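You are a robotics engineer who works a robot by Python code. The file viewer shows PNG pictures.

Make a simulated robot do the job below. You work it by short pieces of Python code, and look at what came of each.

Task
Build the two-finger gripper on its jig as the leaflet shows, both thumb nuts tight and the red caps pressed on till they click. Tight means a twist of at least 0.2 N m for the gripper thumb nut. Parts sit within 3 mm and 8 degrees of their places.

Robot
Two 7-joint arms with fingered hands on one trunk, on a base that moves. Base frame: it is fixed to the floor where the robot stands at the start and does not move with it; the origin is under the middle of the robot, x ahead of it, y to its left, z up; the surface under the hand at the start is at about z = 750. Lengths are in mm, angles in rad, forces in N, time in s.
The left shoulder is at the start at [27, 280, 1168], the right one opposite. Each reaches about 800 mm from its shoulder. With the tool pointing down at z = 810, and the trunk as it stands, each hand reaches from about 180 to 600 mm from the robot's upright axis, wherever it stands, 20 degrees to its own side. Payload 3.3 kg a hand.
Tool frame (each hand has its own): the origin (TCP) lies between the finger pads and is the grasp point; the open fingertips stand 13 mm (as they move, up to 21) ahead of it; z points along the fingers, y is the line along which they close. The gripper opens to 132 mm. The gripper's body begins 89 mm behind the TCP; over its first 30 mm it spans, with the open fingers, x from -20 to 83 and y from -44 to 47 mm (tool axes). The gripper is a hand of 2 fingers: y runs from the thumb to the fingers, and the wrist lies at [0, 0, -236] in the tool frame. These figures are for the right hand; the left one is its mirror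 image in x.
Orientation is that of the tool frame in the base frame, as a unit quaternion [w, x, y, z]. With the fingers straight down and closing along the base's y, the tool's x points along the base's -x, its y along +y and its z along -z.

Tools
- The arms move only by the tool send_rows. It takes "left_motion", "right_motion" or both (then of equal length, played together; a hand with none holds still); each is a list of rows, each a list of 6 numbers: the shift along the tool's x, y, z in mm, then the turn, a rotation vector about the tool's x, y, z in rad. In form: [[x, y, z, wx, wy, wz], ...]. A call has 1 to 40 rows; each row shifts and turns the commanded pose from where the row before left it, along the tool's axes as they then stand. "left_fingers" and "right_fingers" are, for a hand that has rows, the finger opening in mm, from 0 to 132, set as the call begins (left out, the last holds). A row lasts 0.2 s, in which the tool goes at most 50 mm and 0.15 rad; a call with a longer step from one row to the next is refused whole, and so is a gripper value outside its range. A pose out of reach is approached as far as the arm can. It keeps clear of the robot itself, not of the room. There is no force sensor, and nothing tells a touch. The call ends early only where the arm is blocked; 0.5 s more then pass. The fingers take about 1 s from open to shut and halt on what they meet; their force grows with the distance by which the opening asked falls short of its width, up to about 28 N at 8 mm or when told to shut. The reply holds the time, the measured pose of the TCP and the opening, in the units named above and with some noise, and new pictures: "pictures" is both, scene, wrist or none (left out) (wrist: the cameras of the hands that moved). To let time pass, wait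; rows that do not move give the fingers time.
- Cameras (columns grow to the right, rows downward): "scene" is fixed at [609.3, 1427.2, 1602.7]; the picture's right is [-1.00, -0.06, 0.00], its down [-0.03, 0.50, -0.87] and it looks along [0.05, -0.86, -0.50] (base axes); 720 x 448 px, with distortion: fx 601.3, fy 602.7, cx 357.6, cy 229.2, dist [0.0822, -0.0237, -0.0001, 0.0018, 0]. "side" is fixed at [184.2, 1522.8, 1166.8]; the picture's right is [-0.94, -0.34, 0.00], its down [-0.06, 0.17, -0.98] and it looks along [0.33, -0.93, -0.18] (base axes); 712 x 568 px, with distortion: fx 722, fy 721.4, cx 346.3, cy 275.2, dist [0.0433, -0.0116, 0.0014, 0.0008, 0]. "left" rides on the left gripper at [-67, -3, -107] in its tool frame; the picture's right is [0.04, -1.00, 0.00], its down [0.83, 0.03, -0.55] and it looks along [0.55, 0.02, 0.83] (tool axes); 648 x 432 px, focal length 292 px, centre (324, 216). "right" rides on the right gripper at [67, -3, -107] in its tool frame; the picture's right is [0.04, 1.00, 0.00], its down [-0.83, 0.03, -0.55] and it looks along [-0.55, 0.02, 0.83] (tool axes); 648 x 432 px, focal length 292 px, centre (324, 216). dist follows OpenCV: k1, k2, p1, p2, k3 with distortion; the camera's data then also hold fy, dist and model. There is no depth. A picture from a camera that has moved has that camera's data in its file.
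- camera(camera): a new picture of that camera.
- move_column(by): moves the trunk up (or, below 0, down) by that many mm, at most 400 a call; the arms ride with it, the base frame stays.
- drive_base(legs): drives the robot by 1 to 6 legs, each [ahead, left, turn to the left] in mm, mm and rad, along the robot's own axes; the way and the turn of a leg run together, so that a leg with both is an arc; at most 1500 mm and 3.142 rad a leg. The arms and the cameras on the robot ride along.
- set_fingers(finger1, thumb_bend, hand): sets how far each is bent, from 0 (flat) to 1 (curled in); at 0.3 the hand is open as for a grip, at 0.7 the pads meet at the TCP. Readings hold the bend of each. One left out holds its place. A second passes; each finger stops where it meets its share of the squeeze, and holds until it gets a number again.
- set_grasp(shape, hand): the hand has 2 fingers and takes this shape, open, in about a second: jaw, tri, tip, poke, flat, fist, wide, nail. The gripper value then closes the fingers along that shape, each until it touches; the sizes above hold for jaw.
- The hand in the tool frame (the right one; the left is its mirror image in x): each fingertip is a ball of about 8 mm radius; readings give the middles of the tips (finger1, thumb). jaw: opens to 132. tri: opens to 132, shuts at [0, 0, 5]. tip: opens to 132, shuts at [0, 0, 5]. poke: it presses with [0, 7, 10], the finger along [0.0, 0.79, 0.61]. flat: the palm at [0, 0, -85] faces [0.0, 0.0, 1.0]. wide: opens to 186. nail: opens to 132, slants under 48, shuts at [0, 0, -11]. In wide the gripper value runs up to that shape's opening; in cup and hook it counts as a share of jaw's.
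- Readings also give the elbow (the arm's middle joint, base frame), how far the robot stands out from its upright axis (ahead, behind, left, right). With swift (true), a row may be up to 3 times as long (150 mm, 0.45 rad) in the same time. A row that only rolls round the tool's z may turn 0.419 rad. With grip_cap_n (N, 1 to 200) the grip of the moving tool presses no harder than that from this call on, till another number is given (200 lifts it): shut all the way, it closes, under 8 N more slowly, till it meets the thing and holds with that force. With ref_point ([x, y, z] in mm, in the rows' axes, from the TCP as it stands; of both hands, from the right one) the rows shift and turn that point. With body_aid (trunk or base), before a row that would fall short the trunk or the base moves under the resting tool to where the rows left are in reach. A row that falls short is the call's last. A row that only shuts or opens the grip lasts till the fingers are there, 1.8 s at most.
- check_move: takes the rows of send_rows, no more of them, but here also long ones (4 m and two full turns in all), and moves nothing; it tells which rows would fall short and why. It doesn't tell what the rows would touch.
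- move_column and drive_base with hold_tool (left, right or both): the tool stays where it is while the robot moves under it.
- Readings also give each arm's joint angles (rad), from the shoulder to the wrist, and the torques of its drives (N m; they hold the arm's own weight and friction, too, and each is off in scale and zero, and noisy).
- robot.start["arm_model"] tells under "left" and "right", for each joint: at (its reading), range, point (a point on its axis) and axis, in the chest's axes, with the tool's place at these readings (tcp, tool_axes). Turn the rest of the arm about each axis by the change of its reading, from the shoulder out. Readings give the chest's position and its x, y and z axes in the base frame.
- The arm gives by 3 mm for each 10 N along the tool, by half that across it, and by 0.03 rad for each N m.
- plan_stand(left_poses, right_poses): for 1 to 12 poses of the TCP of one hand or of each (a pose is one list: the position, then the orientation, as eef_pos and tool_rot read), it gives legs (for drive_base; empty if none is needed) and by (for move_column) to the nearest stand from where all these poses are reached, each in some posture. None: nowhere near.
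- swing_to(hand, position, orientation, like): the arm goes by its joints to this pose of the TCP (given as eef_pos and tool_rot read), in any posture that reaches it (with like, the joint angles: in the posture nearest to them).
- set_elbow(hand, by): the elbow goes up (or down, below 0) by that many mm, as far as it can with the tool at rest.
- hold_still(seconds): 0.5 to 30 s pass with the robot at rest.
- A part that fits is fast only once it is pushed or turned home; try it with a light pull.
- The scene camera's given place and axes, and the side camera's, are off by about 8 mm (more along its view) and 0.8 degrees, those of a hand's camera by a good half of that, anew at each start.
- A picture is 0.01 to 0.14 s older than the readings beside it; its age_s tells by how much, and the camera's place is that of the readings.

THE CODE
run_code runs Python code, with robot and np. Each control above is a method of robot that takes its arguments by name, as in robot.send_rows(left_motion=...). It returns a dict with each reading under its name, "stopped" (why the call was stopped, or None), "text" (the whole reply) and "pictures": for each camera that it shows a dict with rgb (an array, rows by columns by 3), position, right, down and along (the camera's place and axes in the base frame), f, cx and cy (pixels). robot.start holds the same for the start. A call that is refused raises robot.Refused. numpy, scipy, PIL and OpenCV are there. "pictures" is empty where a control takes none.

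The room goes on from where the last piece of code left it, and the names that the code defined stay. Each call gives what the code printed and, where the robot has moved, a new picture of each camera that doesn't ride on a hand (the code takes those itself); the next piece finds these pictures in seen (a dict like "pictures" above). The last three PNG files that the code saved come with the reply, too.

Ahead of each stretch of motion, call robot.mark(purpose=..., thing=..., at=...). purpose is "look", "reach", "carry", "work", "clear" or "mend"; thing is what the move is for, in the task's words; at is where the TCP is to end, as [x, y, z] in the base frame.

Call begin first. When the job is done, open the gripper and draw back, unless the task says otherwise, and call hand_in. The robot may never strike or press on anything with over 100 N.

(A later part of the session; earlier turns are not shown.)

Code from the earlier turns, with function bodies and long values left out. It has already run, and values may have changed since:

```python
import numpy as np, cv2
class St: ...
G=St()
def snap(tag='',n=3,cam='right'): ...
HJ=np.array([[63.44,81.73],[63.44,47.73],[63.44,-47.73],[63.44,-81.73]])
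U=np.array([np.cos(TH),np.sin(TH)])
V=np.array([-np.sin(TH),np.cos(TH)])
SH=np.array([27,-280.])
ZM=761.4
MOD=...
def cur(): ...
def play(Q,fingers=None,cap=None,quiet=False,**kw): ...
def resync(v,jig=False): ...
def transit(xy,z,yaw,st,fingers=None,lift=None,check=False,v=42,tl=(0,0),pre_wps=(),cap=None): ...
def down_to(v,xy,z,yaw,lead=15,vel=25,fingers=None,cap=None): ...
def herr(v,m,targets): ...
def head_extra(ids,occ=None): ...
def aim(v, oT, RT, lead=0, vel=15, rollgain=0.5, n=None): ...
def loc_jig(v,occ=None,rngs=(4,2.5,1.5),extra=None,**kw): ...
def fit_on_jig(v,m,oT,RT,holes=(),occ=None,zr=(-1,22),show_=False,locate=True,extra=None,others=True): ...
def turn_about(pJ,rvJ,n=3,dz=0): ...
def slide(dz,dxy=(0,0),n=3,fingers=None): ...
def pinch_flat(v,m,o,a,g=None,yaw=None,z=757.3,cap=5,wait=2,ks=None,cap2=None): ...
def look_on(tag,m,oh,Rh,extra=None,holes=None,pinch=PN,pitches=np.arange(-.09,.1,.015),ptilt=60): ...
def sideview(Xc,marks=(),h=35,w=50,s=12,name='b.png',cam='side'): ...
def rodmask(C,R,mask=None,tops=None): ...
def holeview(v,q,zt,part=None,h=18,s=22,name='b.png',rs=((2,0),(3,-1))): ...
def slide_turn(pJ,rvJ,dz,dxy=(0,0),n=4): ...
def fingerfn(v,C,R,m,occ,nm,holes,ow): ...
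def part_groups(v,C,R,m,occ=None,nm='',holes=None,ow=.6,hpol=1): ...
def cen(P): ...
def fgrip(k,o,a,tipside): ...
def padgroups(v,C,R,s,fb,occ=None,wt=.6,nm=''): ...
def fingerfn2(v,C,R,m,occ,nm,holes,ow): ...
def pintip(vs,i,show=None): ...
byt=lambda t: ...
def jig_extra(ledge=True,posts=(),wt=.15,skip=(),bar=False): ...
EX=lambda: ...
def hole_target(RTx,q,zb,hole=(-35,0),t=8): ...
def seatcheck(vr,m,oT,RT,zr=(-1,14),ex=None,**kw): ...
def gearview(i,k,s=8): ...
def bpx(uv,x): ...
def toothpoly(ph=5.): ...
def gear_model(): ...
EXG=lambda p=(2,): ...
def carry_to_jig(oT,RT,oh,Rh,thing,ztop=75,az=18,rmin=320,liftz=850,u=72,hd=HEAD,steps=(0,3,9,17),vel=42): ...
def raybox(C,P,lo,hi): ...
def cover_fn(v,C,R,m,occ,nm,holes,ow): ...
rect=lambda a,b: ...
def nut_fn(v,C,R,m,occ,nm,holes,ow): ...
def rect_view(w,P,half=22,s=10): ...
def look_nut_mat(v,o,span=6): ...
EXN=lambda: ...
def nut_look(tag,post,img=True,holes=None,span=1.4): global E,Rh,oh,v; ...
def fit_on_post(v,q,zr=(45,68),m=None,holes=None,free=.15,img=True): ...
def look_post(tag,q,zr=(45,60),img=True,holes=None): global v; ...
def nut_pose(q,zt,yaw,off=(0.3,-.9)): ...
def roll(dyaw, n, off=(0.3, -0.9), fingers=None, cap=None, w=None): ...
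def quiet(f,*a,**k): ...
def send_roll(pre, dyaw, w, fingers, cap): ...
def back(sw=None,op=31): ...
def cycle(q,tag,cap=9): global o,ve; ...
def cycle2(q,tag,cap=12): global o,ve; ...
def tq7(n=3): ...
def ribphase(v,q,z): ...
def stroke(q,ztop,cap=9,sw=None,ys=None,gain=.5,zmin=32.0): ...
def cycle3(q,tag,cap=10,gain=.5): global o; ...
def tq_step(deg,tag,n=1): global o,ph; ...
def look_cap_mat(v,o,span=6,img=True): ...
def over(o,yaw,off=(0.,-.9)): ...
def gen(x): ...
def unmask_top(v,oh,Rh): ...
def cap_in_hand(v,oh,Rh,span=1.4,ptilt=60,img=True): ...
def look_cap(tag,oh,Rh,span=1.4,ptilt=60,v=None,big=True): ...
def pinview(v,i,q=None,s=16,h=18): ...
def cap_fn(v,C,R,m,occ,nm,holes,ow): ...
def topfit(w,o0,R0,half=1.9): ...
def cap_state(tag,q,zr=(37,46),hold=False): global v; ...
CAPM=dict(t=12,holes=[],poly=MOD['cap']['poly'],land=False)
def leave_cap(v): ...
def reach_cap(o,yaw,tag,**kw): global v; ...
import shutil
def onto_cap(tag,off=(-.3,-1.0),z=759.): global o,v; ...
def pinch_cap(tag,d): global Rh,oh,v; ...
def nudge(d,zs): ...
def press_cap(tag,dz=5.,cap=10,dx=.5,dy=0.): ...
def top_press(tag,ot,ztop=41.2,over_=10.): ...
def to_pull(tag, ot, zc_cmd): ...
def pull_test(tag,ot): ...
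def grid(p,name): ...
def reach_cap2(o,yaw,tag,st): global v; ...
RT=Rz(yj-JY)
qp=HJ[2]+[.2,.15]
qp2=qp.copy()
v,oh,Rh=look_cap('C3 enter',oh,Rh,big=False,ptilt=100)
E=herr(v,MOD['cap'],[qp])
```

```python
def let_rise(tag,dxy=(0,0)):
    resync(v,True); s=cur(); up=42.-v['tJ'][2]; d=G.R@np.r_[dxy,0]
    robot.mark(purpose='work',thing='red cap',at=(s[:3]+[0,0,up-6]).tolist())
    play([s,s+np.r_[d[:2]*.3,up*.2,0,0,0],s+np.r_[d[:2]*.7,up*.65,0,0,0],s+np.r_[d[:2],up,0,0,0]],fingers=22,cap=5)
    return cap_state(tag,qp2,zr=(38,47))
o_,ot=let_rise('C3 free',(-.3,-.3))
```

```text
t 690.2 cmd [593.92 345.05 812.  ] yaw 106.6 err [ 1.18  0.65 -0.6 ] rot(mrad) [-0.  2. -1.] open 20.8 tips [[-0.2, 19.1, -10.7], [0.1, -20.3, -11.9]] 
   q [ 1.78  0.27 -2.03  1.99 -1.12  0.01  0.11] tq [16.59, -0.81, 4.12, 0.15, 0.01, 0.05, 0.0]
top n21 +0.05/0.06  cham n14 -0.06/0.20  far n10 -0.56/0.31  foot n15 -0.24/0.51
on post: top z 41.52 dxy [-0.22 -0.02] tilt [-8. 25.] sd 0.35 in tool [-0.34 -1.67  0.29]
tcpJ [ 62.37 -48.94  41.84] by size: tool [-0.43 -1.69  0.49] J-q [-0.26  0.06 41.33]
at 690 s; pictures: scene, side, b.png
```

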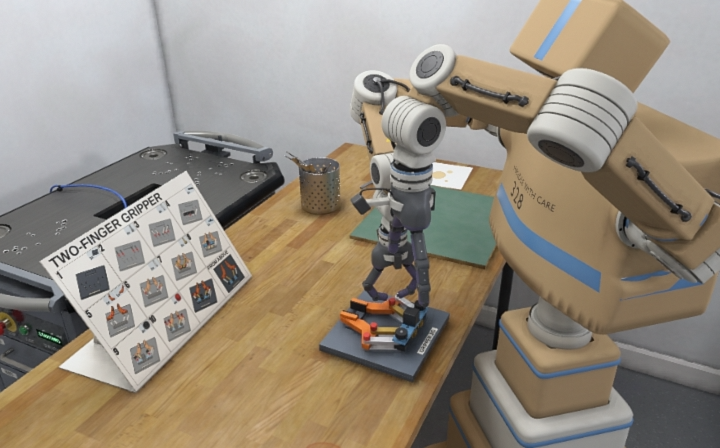

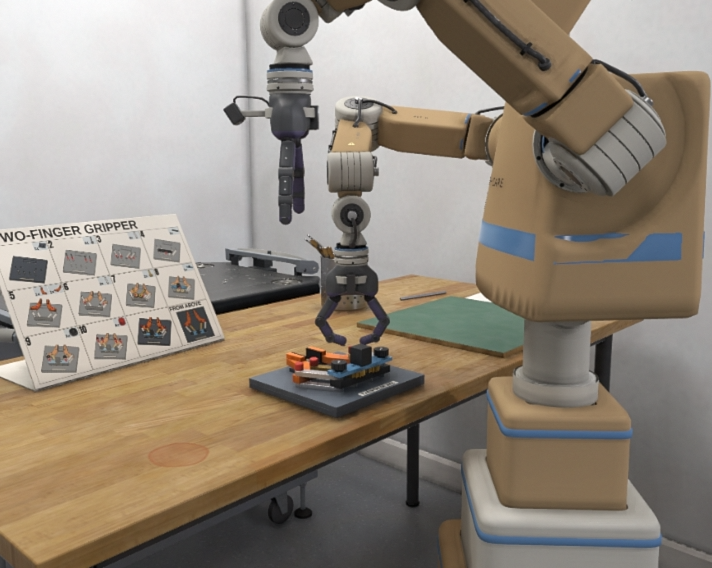

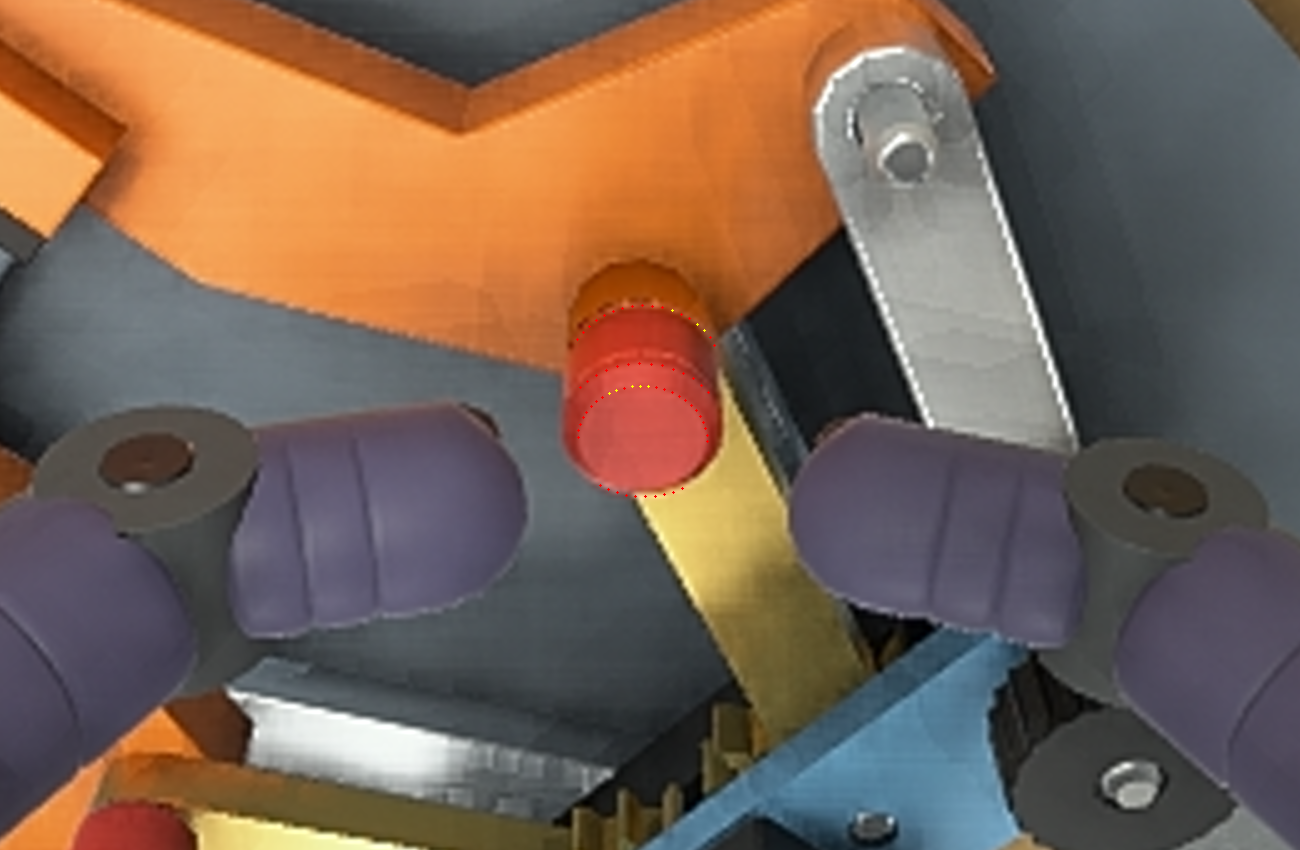

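```python
def top_press(tag,ot,ztop=41.3,over_=10.):
    resync(v,True); s=cur(); d=G.R@np.array([ot[0]-.1,(ot[1]+1.1)*.7,0]); z0=v['tJ'][2]; zc=ztop-2.9
    zs=[zc+1-z0,zc-z0-.2*over_,zc-z0-.5*over_,zc-z0-.8*over_,zc-z0-over_]
    robot.mark(purpose='work',thing='red cap',at=(s[:3]+[0,0,zc-z0-3]).tolist())
    G.last=robot.send_rows(right_motion=[[0,0,0,0,0,0]],right_fingers=0,grip_cap_n=12); print('closed to',G.last['right_opening'])
    play([s+np.r_[d[:2],z,0,0,0] for z in zs])
    return cap_state(tag,qp2,zr=(37,44))
o_,ot2=top_press('C3 top',ot)
```

```text
closed to 0.1
t 693.0 cmd [593.71 345.52 798.4 ] yaw 106.6 err [1.49 2.18 6.3 ] rot(mrad) [-3. -2.  1.] open 0.1 tips [[0.0, 3.7, -12.5], [0.0, -6.8, -13.9]] 
   q [ 1.76  0.27 -2.03  1.97 -1.11 -0.01  0.1 ] tq [9.27, -1.31, 1.63, 1.43, 0.22, 0.03, 0.04]
top n19 +0.02/0.29  cham n13 -1.23/0.31  foot n12 +0.27/0.27
on post: top z 37.71 dxy [ 0.07 -0.04] tilt [-45. -34.] sd 0.4 in tool [ 1.65 -0.46 -2.53]
tcpJ [ 62.25 -46.64  35.21] by size: tool [ 2.19 -0.5  -3.66] J-q [ 0.47 -0.43 38.83]
at 693 s; pictures: scene, side, b.png
```

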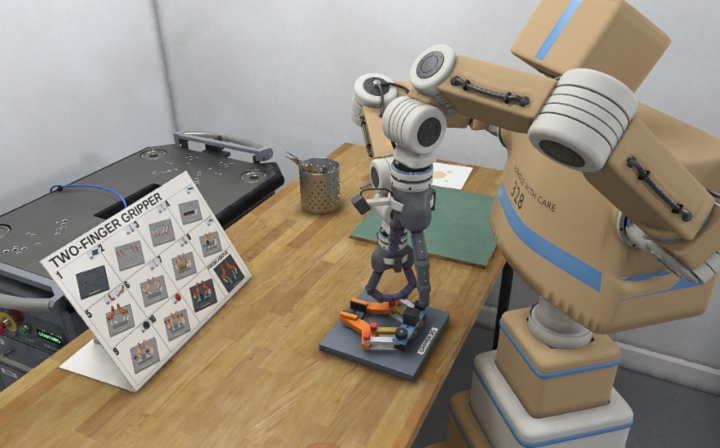

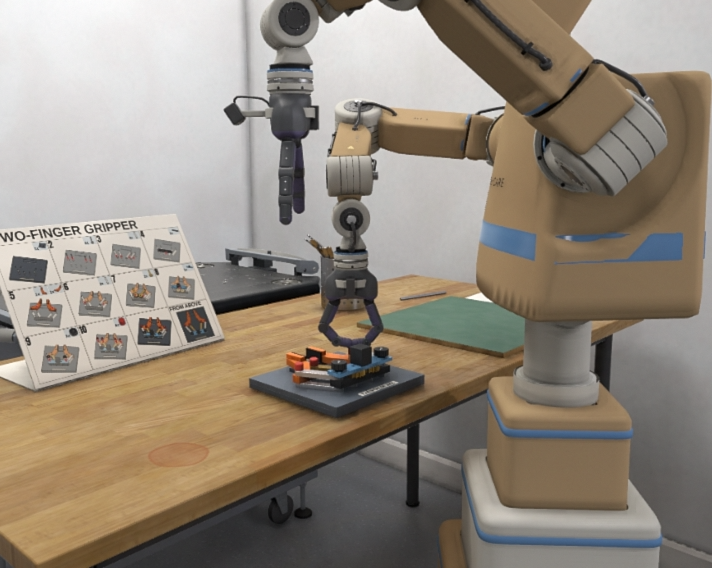

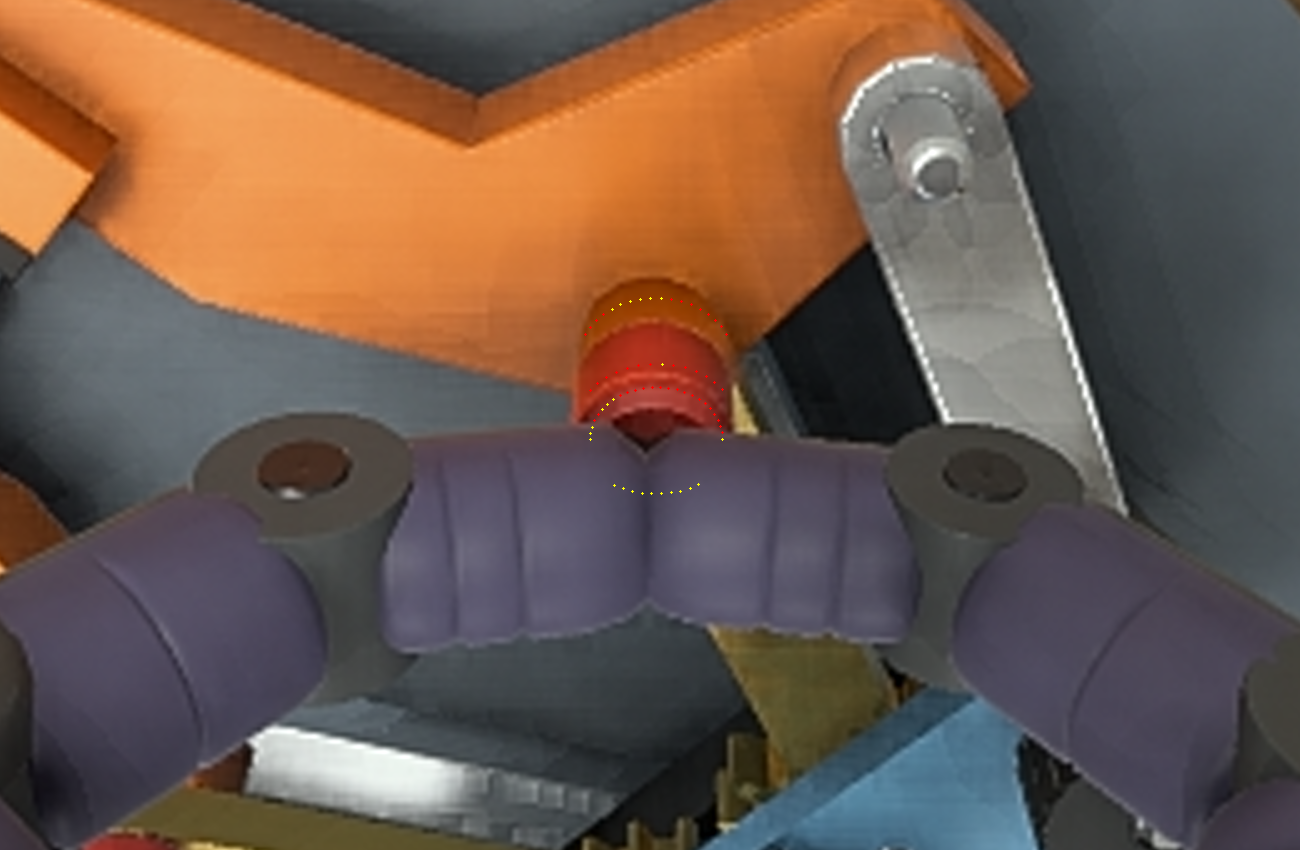

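```python
o_,ot=to_pull('C3 beside',np.array([.6,-.9,0]),cur()[2]-770)
```

```text
t 695.8 cmd [593.75 345.11 795.3 ] yaw 106.6 err [0.95 2.39 0.6 ] rot(mrad) [-4.  1.  1.] open 20.9 tips [[0.4, 19.0, -10.9], [-0.5, -19.6, -10.9]] 
   q [ 1.74  0.26 -2.04  1.96 -1.1  -0.03  0.09] tq [16.41, -0.79, 4.09, 0.46, 0.13, -0.08, 0.01]
top n26 +0.02/0.13  cham n14 +0.08/0.08  far n10 -0.93/0.14  foot n15 -0.55/0.88
on post: top z 40.67 dxy [-0.16  0.25] tilt [18.  8.] sd 0.3 in tool [  0.64  -1.22 -14.88]
tcpJ [ 61.84 -47.61  25.82] by size: tool [  0.32  -1.19 -14.37] J-q [-0.4   0.48 40.16]
at 696 s; pictures: scene, side, b.png
```

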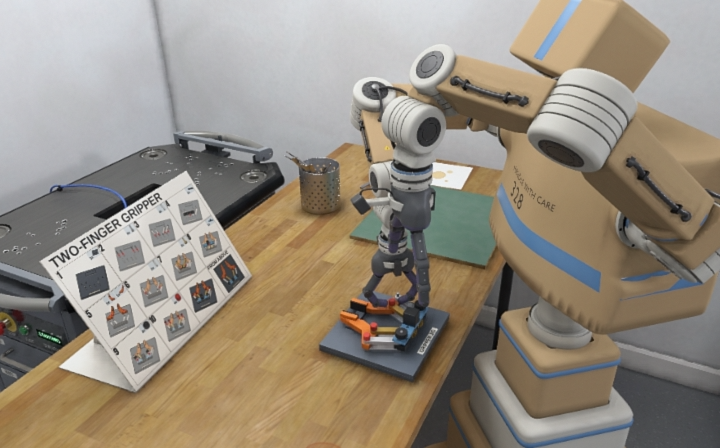

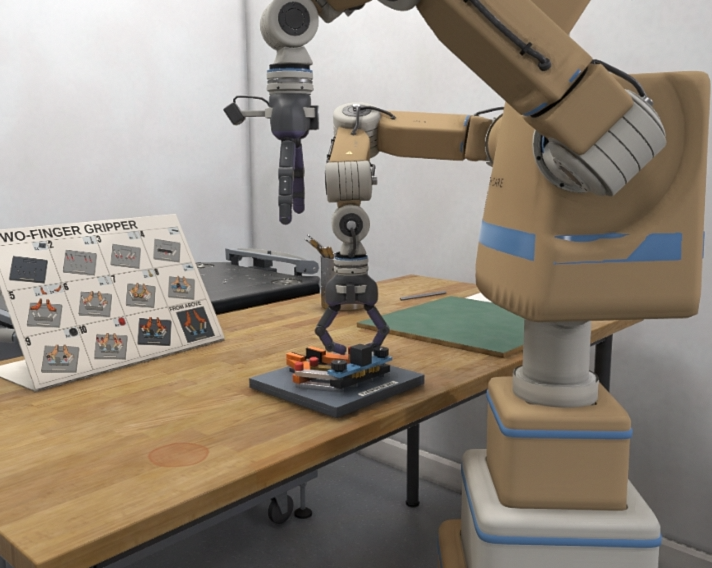

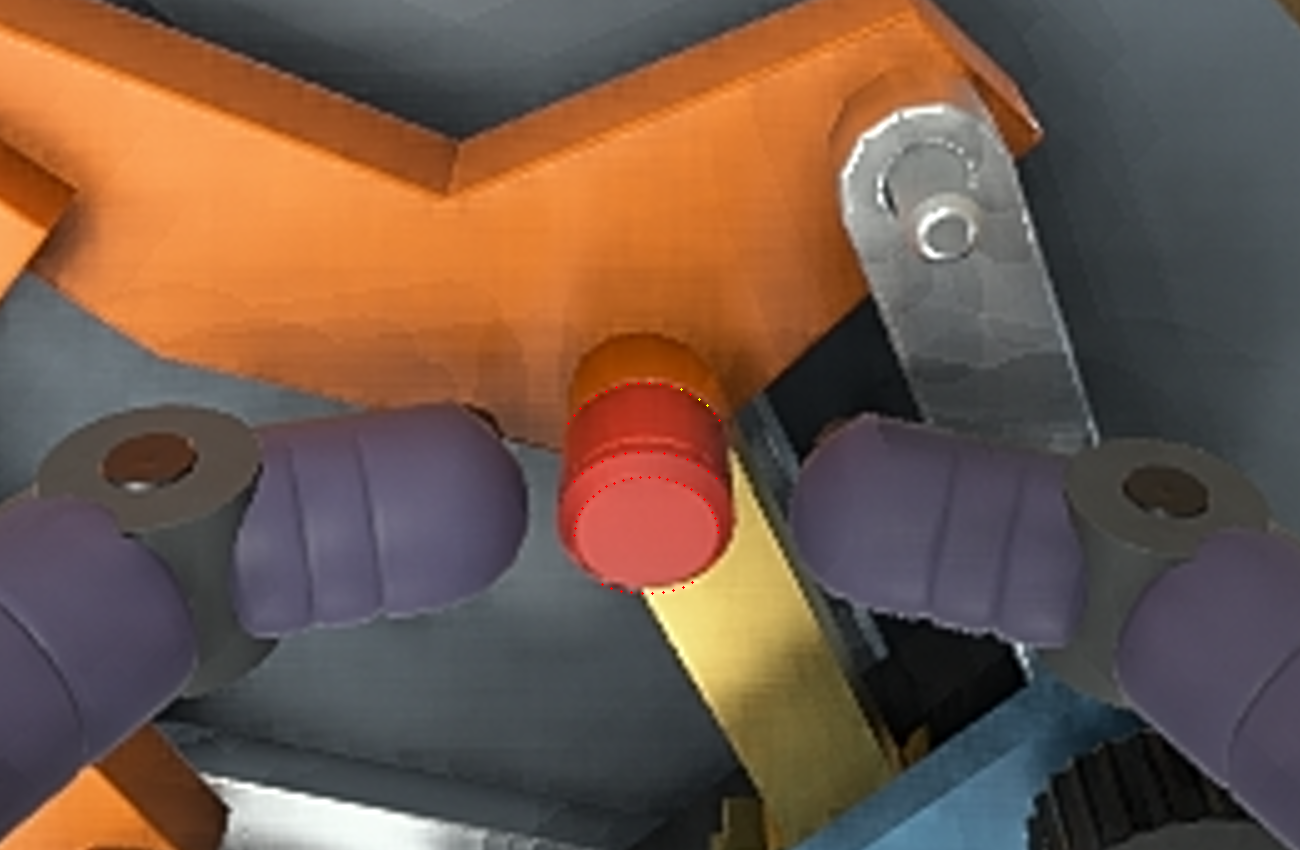

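```python
o_,ot=pull_test('C3 pull',ot)
```

```text
t 697.4 cmd [593.74 345.92 795.82] yaw 106.6 err [ 0.46  0.68 -0.32] rot(mrad) [-2.  2.  1.] open 11.6 tips [[0.4, 12.6, -11.4], [1.0, -14.4, -10.4]] 
   q [ 1.74  0.27 -2.04  1.96 -1.1  -0.03  0.09] tq [16.07, -0.97, 3.71, 1.0, 0.02, 0.14, 0.05]
t 698.5 cmd [593.74 345.92 799.82] yaw 106.6 err [ 1.46 -0.72 -1.22] rot(mrad) [-2.  2.  1.] open 10.8 tips [[0.4, 12.6, -11.4], [0.1, -16.6, -11.2]] 
   q [ 1.75  0.27 -2.04  1.97 -1.11 -0.02  0.1 ] tq [17.21, -1.11, 4.45, 0.54, -0.09, 0.27, 0.01]
top n24 +0.07/0.26  cham n11 -0.11/0.07  far n10 -0.38/0.07  foot n13 -0.52/0.35
on post: top z 40.44 dxy [-0.15  0.13] tilt [ 27. -12.] sd 0.32 in tool [ -0.66  -1.36 -10.66]
tcpJ [ 62.65 -48.83  29.8 ] by size: tool [ -0.96  -1.31 -10.08] J-q [-0.4   0.32 39.88]
at 698 s; pictures: scene, side, b.png
```

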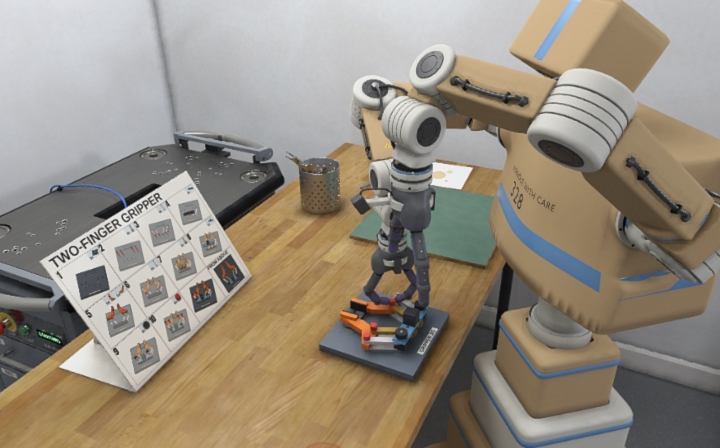

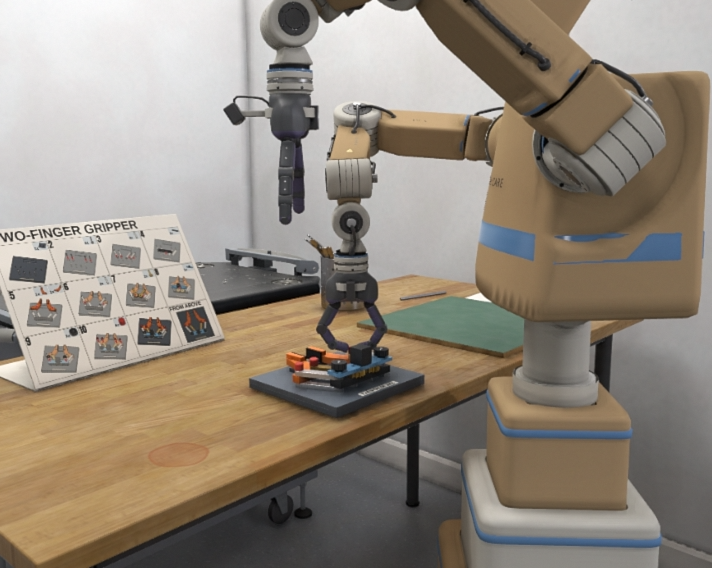

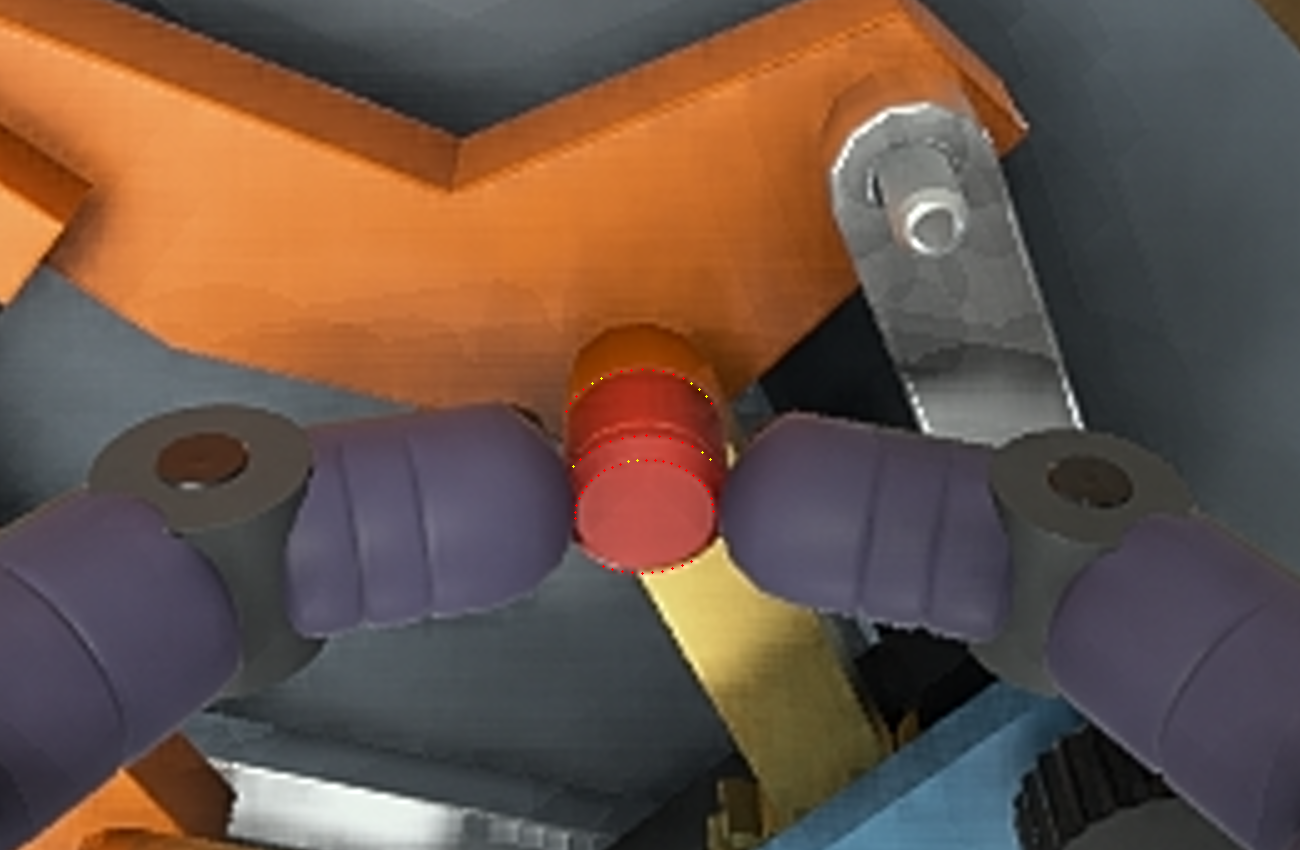

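```python
G.placed.append((CAPM,np.r_[HJ[2],40.],np.eye(3)))
st=np.r_[U*-62+V*-10,0.]; o=np.array([241.2,-222.7,ZM+12]); yawc=np.radians(107)
resync(v,True)
print(np.linalg.norm(o[:2]-st[:2]-SH))
transit(o,845,yawc,st,lift=858,pre_wps=[cur()+[0,0,36,0,0,0]],check=True)
```

```text
278.2808423639076
6 every row is in reach
at 698 s; pictures: scene, side
```

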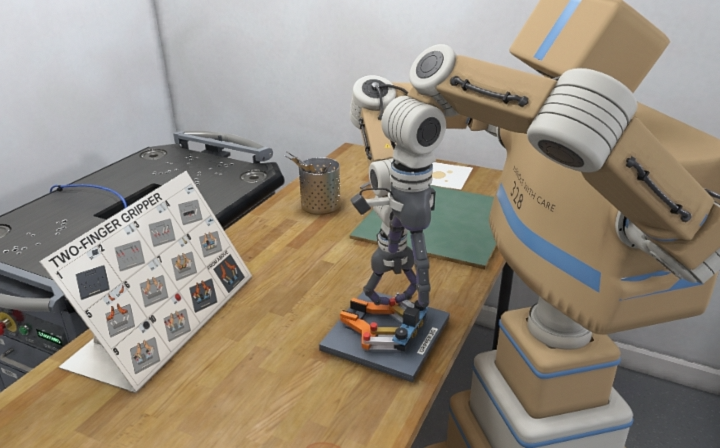

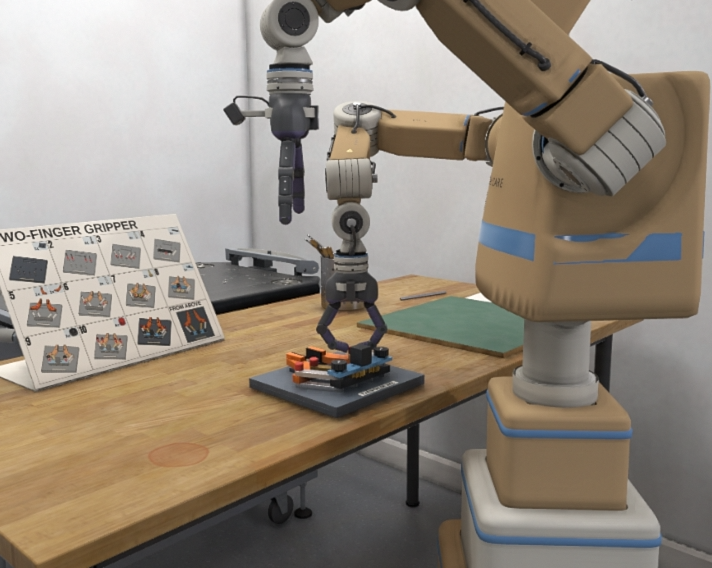

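```python
leave_cap(v)
o_,ot=cap_state('C3 released',qp2); shutil.copy('b.png','c.png'); v3=v
o=reach_cap2(o,yawc,'C4',st)
```

```text
t 700.5 cmd [593.76 344.97 815.8 ] yaw 106.6 err [ 1.34  2.53 -0.4 ] rot(mrad) [-2.  1.  1.] open 24.4 tips [[0.0, 20.0, -9.0], [0.3, -20.7, -11.7]] 
   q [ 1.78  0.28 -2.01  1.99 -1.13  0.02  0.11] tq [15.81, -0.93, 4.38, -0.08, 0.05, 0.08, 0.0]
top n21 +0.02/0.21  cham n14 +0.03/0.16  far n10 -0.73/0.11  foot n18 -0.26/0.60
on post: top z 40.81 dxy [-0.08  0.17] tilt [23. 12.] sd 0.38 in tool [-0.34 -0.96  5.71]
tcpJ [ 63.16 -48.29  46.53] by size: tool [-0.49 -0.94  6.03] J-q [-0.2   0.28 40.5 ]
base [-61.5   24.4   -0.01] None
t 705.8 cmd [ 237.48 -217.55  845.  ] yaw 106.3 err [0.82 0.85 0.  ] rot(mrad) [4. 5. 0.] open 24.4 tips [[0.0, 20.0, -9.0], [0.3, -20.7, -11.7]] 
   q [ 1.91  0.58 -2.07  2.23 -1.16  0.01 -0.28] tq [15.34, -1.28, 3.91, 0.34, 0.01, -0.11, 0.06]
top n23 +0.10/0.20  cham n14 -0.01/0.04  far n10 -0.04/0.02  foot n18 -0.21/0.04
cap [ 241.53 -221.54  773.4 ] in tool [ 5.85 -2.02 71.41] tcp [ 238.29 -216.61  844.83]
at 706 s; pictures: scene, side, c.png, a.png, b.png
```

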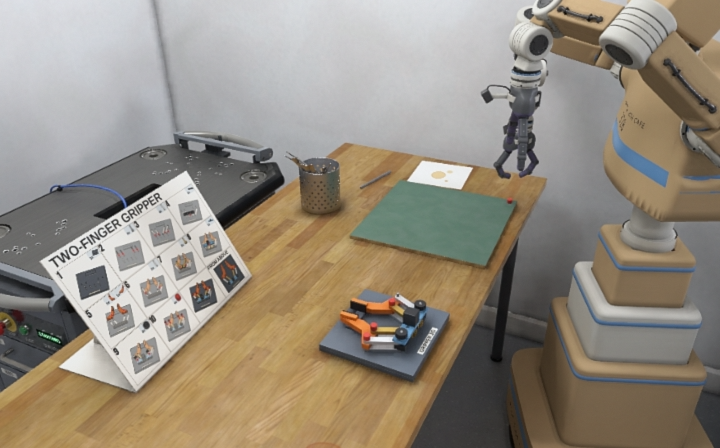

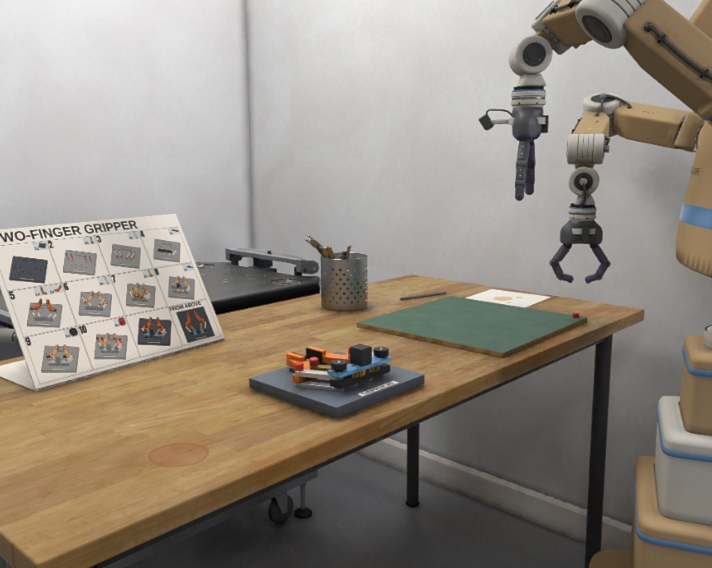

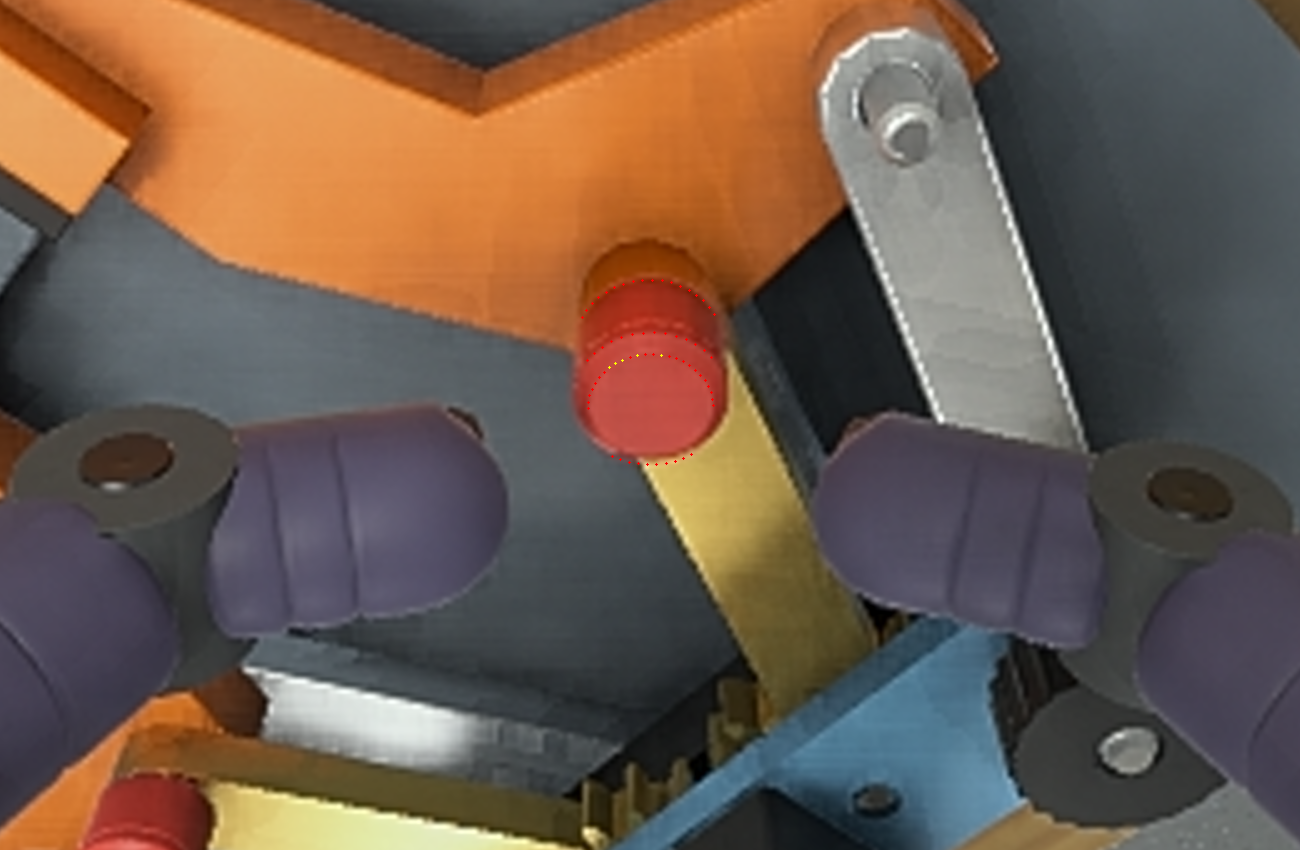

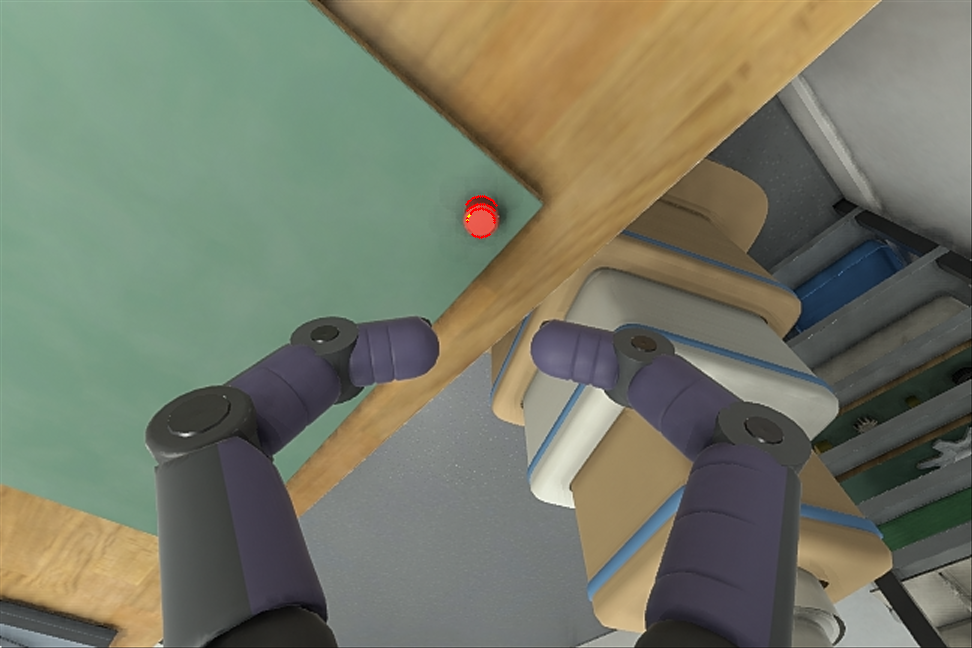

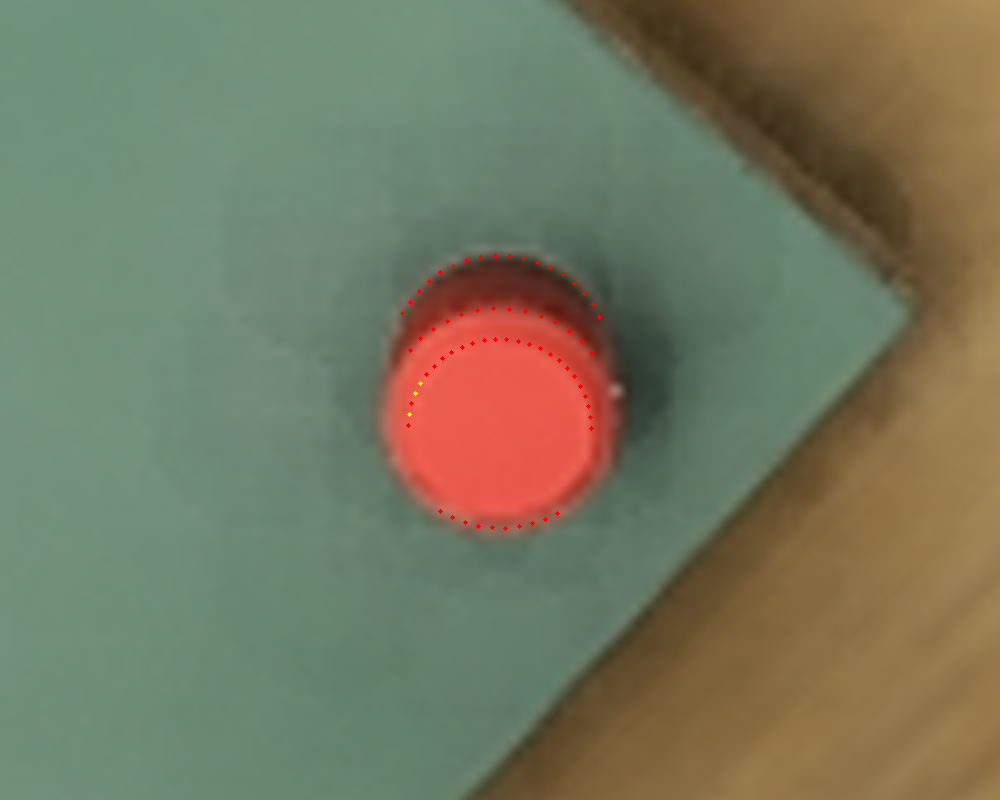

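```python
down_to(v,over(o,yawc),772.5,yawc,lead=15)
v=snap('C4 hover'); o=look_cap_mat(v,o,span=3)
```

```text
t 707.8 cmd [ 240.67 -221.8   772.5 ] yaw 107.0 err [-2.07 -1.5   0.1 ] rot(mrad) [ 2. -4. -6.] open 24.4 tips [[0.0, 20.0, -9.0], [0.3, -20.7, -11.7]] 
   q [ 1.7   0.57 -2.14  2.1  -1.07 -0.19 -0.41] tq [15.76, -0.83, 3.7, 1.73, 0.03, -0.13, 0.07]
top n23 +0.11/0.17  cham n14 -0.11/0.04  far n10 -0.31/0.14  foot n18 -0.22/0.07
cap [ 241.71 -222.68  773.4 ] in tool [-0.02 -3.02 -0.48] tcp [ 238.83 -223.57  772.91]
at 708 s; pictures: scene, side, a.png, b.png
```

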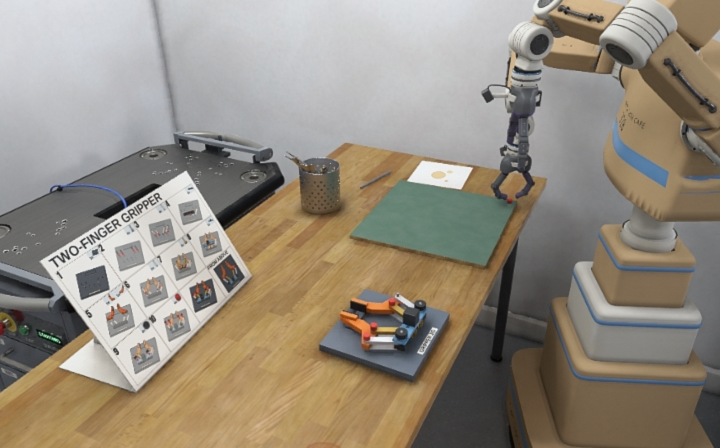

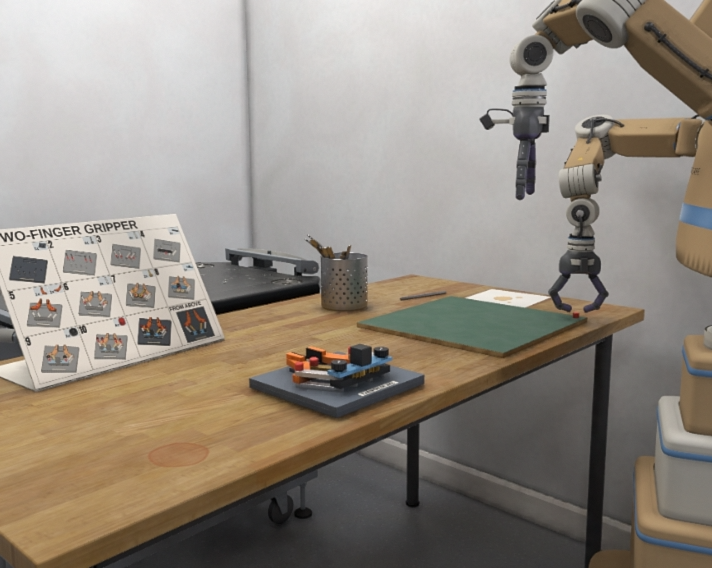

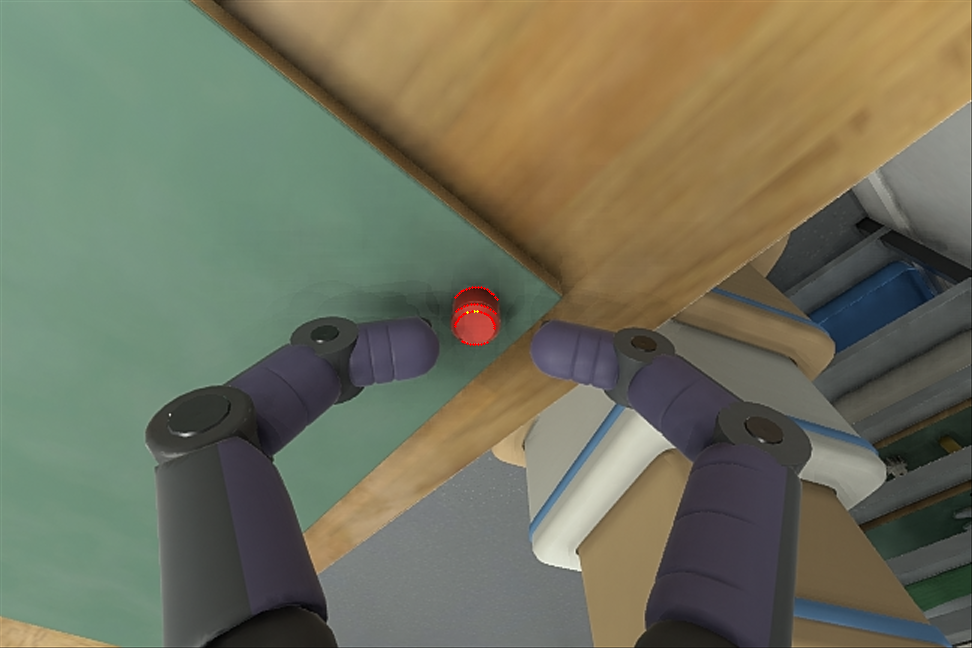

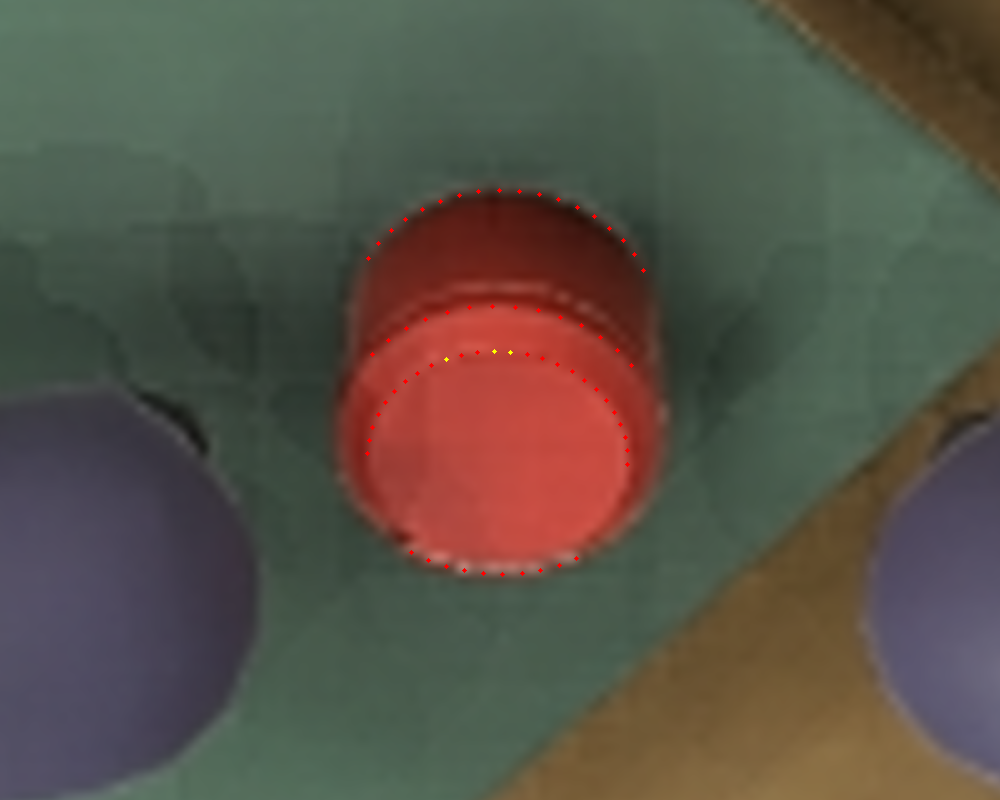

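```python
onto_cap('C4',off=(0,-1.),z=759.5)
```

```text
t 708.9 cmd [ 240.76 -222.98  759.5 ] yaw 107.0 err [ 0.84 -0.52 -0.2 ] rot(mrad) [-3. -0.  5.] open 24.6 tips [[0.1, 21.5, -10.5], [0.3, -20.7, -11.7]] 
   q [ 1.66  0.55 -2.15  2.05 -1.06 -0.2  -0.45] tq [15.08, -0.81, 3.59, 0.3, -0.13, -0.2, -0.04]
top n26 +0.18/0.33  cham n14 -0.04/0.08  far n10 +0.06/0.05  foot n18 -0.24/0.05
cap [ 241.74 -222.81  773.4 ] in tool [ -0.24  -0.23 -13.75] tcp [ 241.59 -223.16  759.65]
at 709 s; pictures: scene, side, a.png, b.png
```

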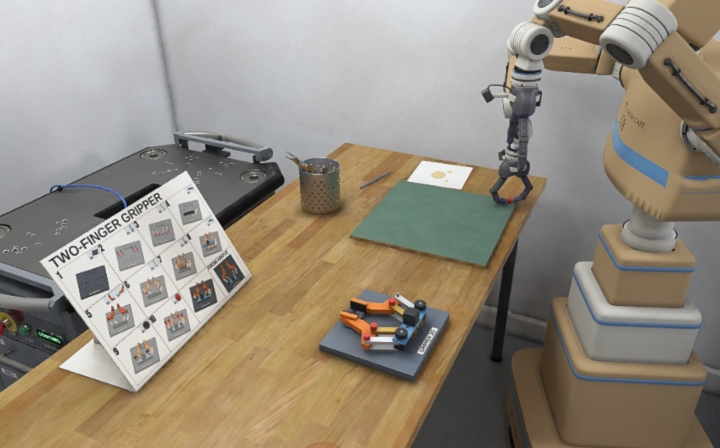

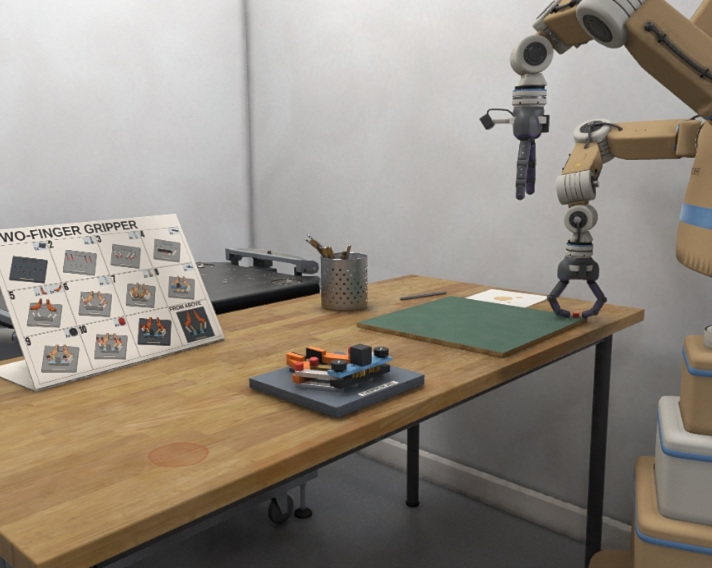

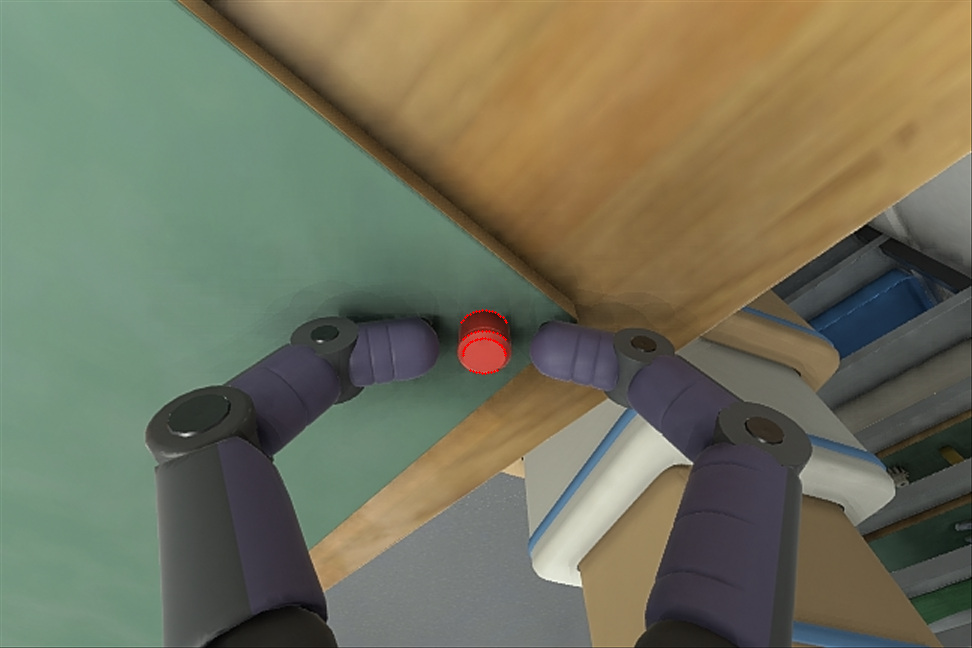

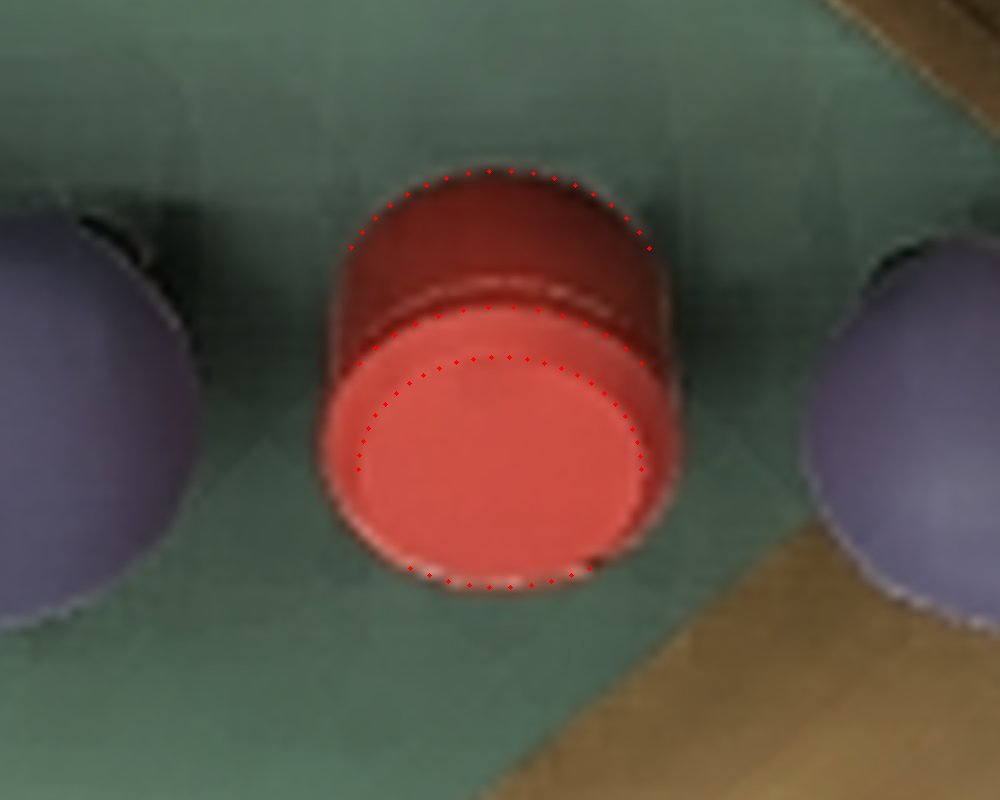

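```python
G.rollsd=40
pinch_cap('C4',[0,.4,0])
```

```text
t 709.8 cmd [ 241.2  -223.28  759.65] yaw 107.3 err [ 0.3  -0.42 -0.35] rot(mrad) [ 1. -1.  1.] open 13.1 tips [[-0.1, 13.9, -11.3], [0.0, -14.9, -12.3]] 
   q [ 1.66  0.55 -2.15  2.06 -1.06 -0.2  -0.44] tq [14.93, -1.79, 4.16, 1.06, 0.15, -0.2, -0.02]
t 710.6 cmd [ 241.2  -223.28  759.65] yaw 107.3 err [ 0.4  -0.32 -0.85] rot(mrad) [ 1. -1.  1.] open 11.6 tips [[-0.2, 13.2, -11.9], [0.1, -14.1, -12.1]] 
   q [ 1.66  0.55 -2.15  2.05 -1.06 -0.21 -0.44] tq [15.9, -0.9, 4.04, 1.31, 0.03, -0.08, 0.0]
top n26 +0.09/0.37  cham n10 -0.19/0.14  far n10 -0.06/0.15  foot n16 -0.02/0.10
in hand o [ -0.92  -0.59 -14.61] zp -14.60 pitch 18 roll -14 change [-0.67 -0.21 -0.36] [-14.8 -14.7  -0. ]
by size [ -0.41  -0.6  -15.24]
at 711 s; pictures: scene, side, b.png
```

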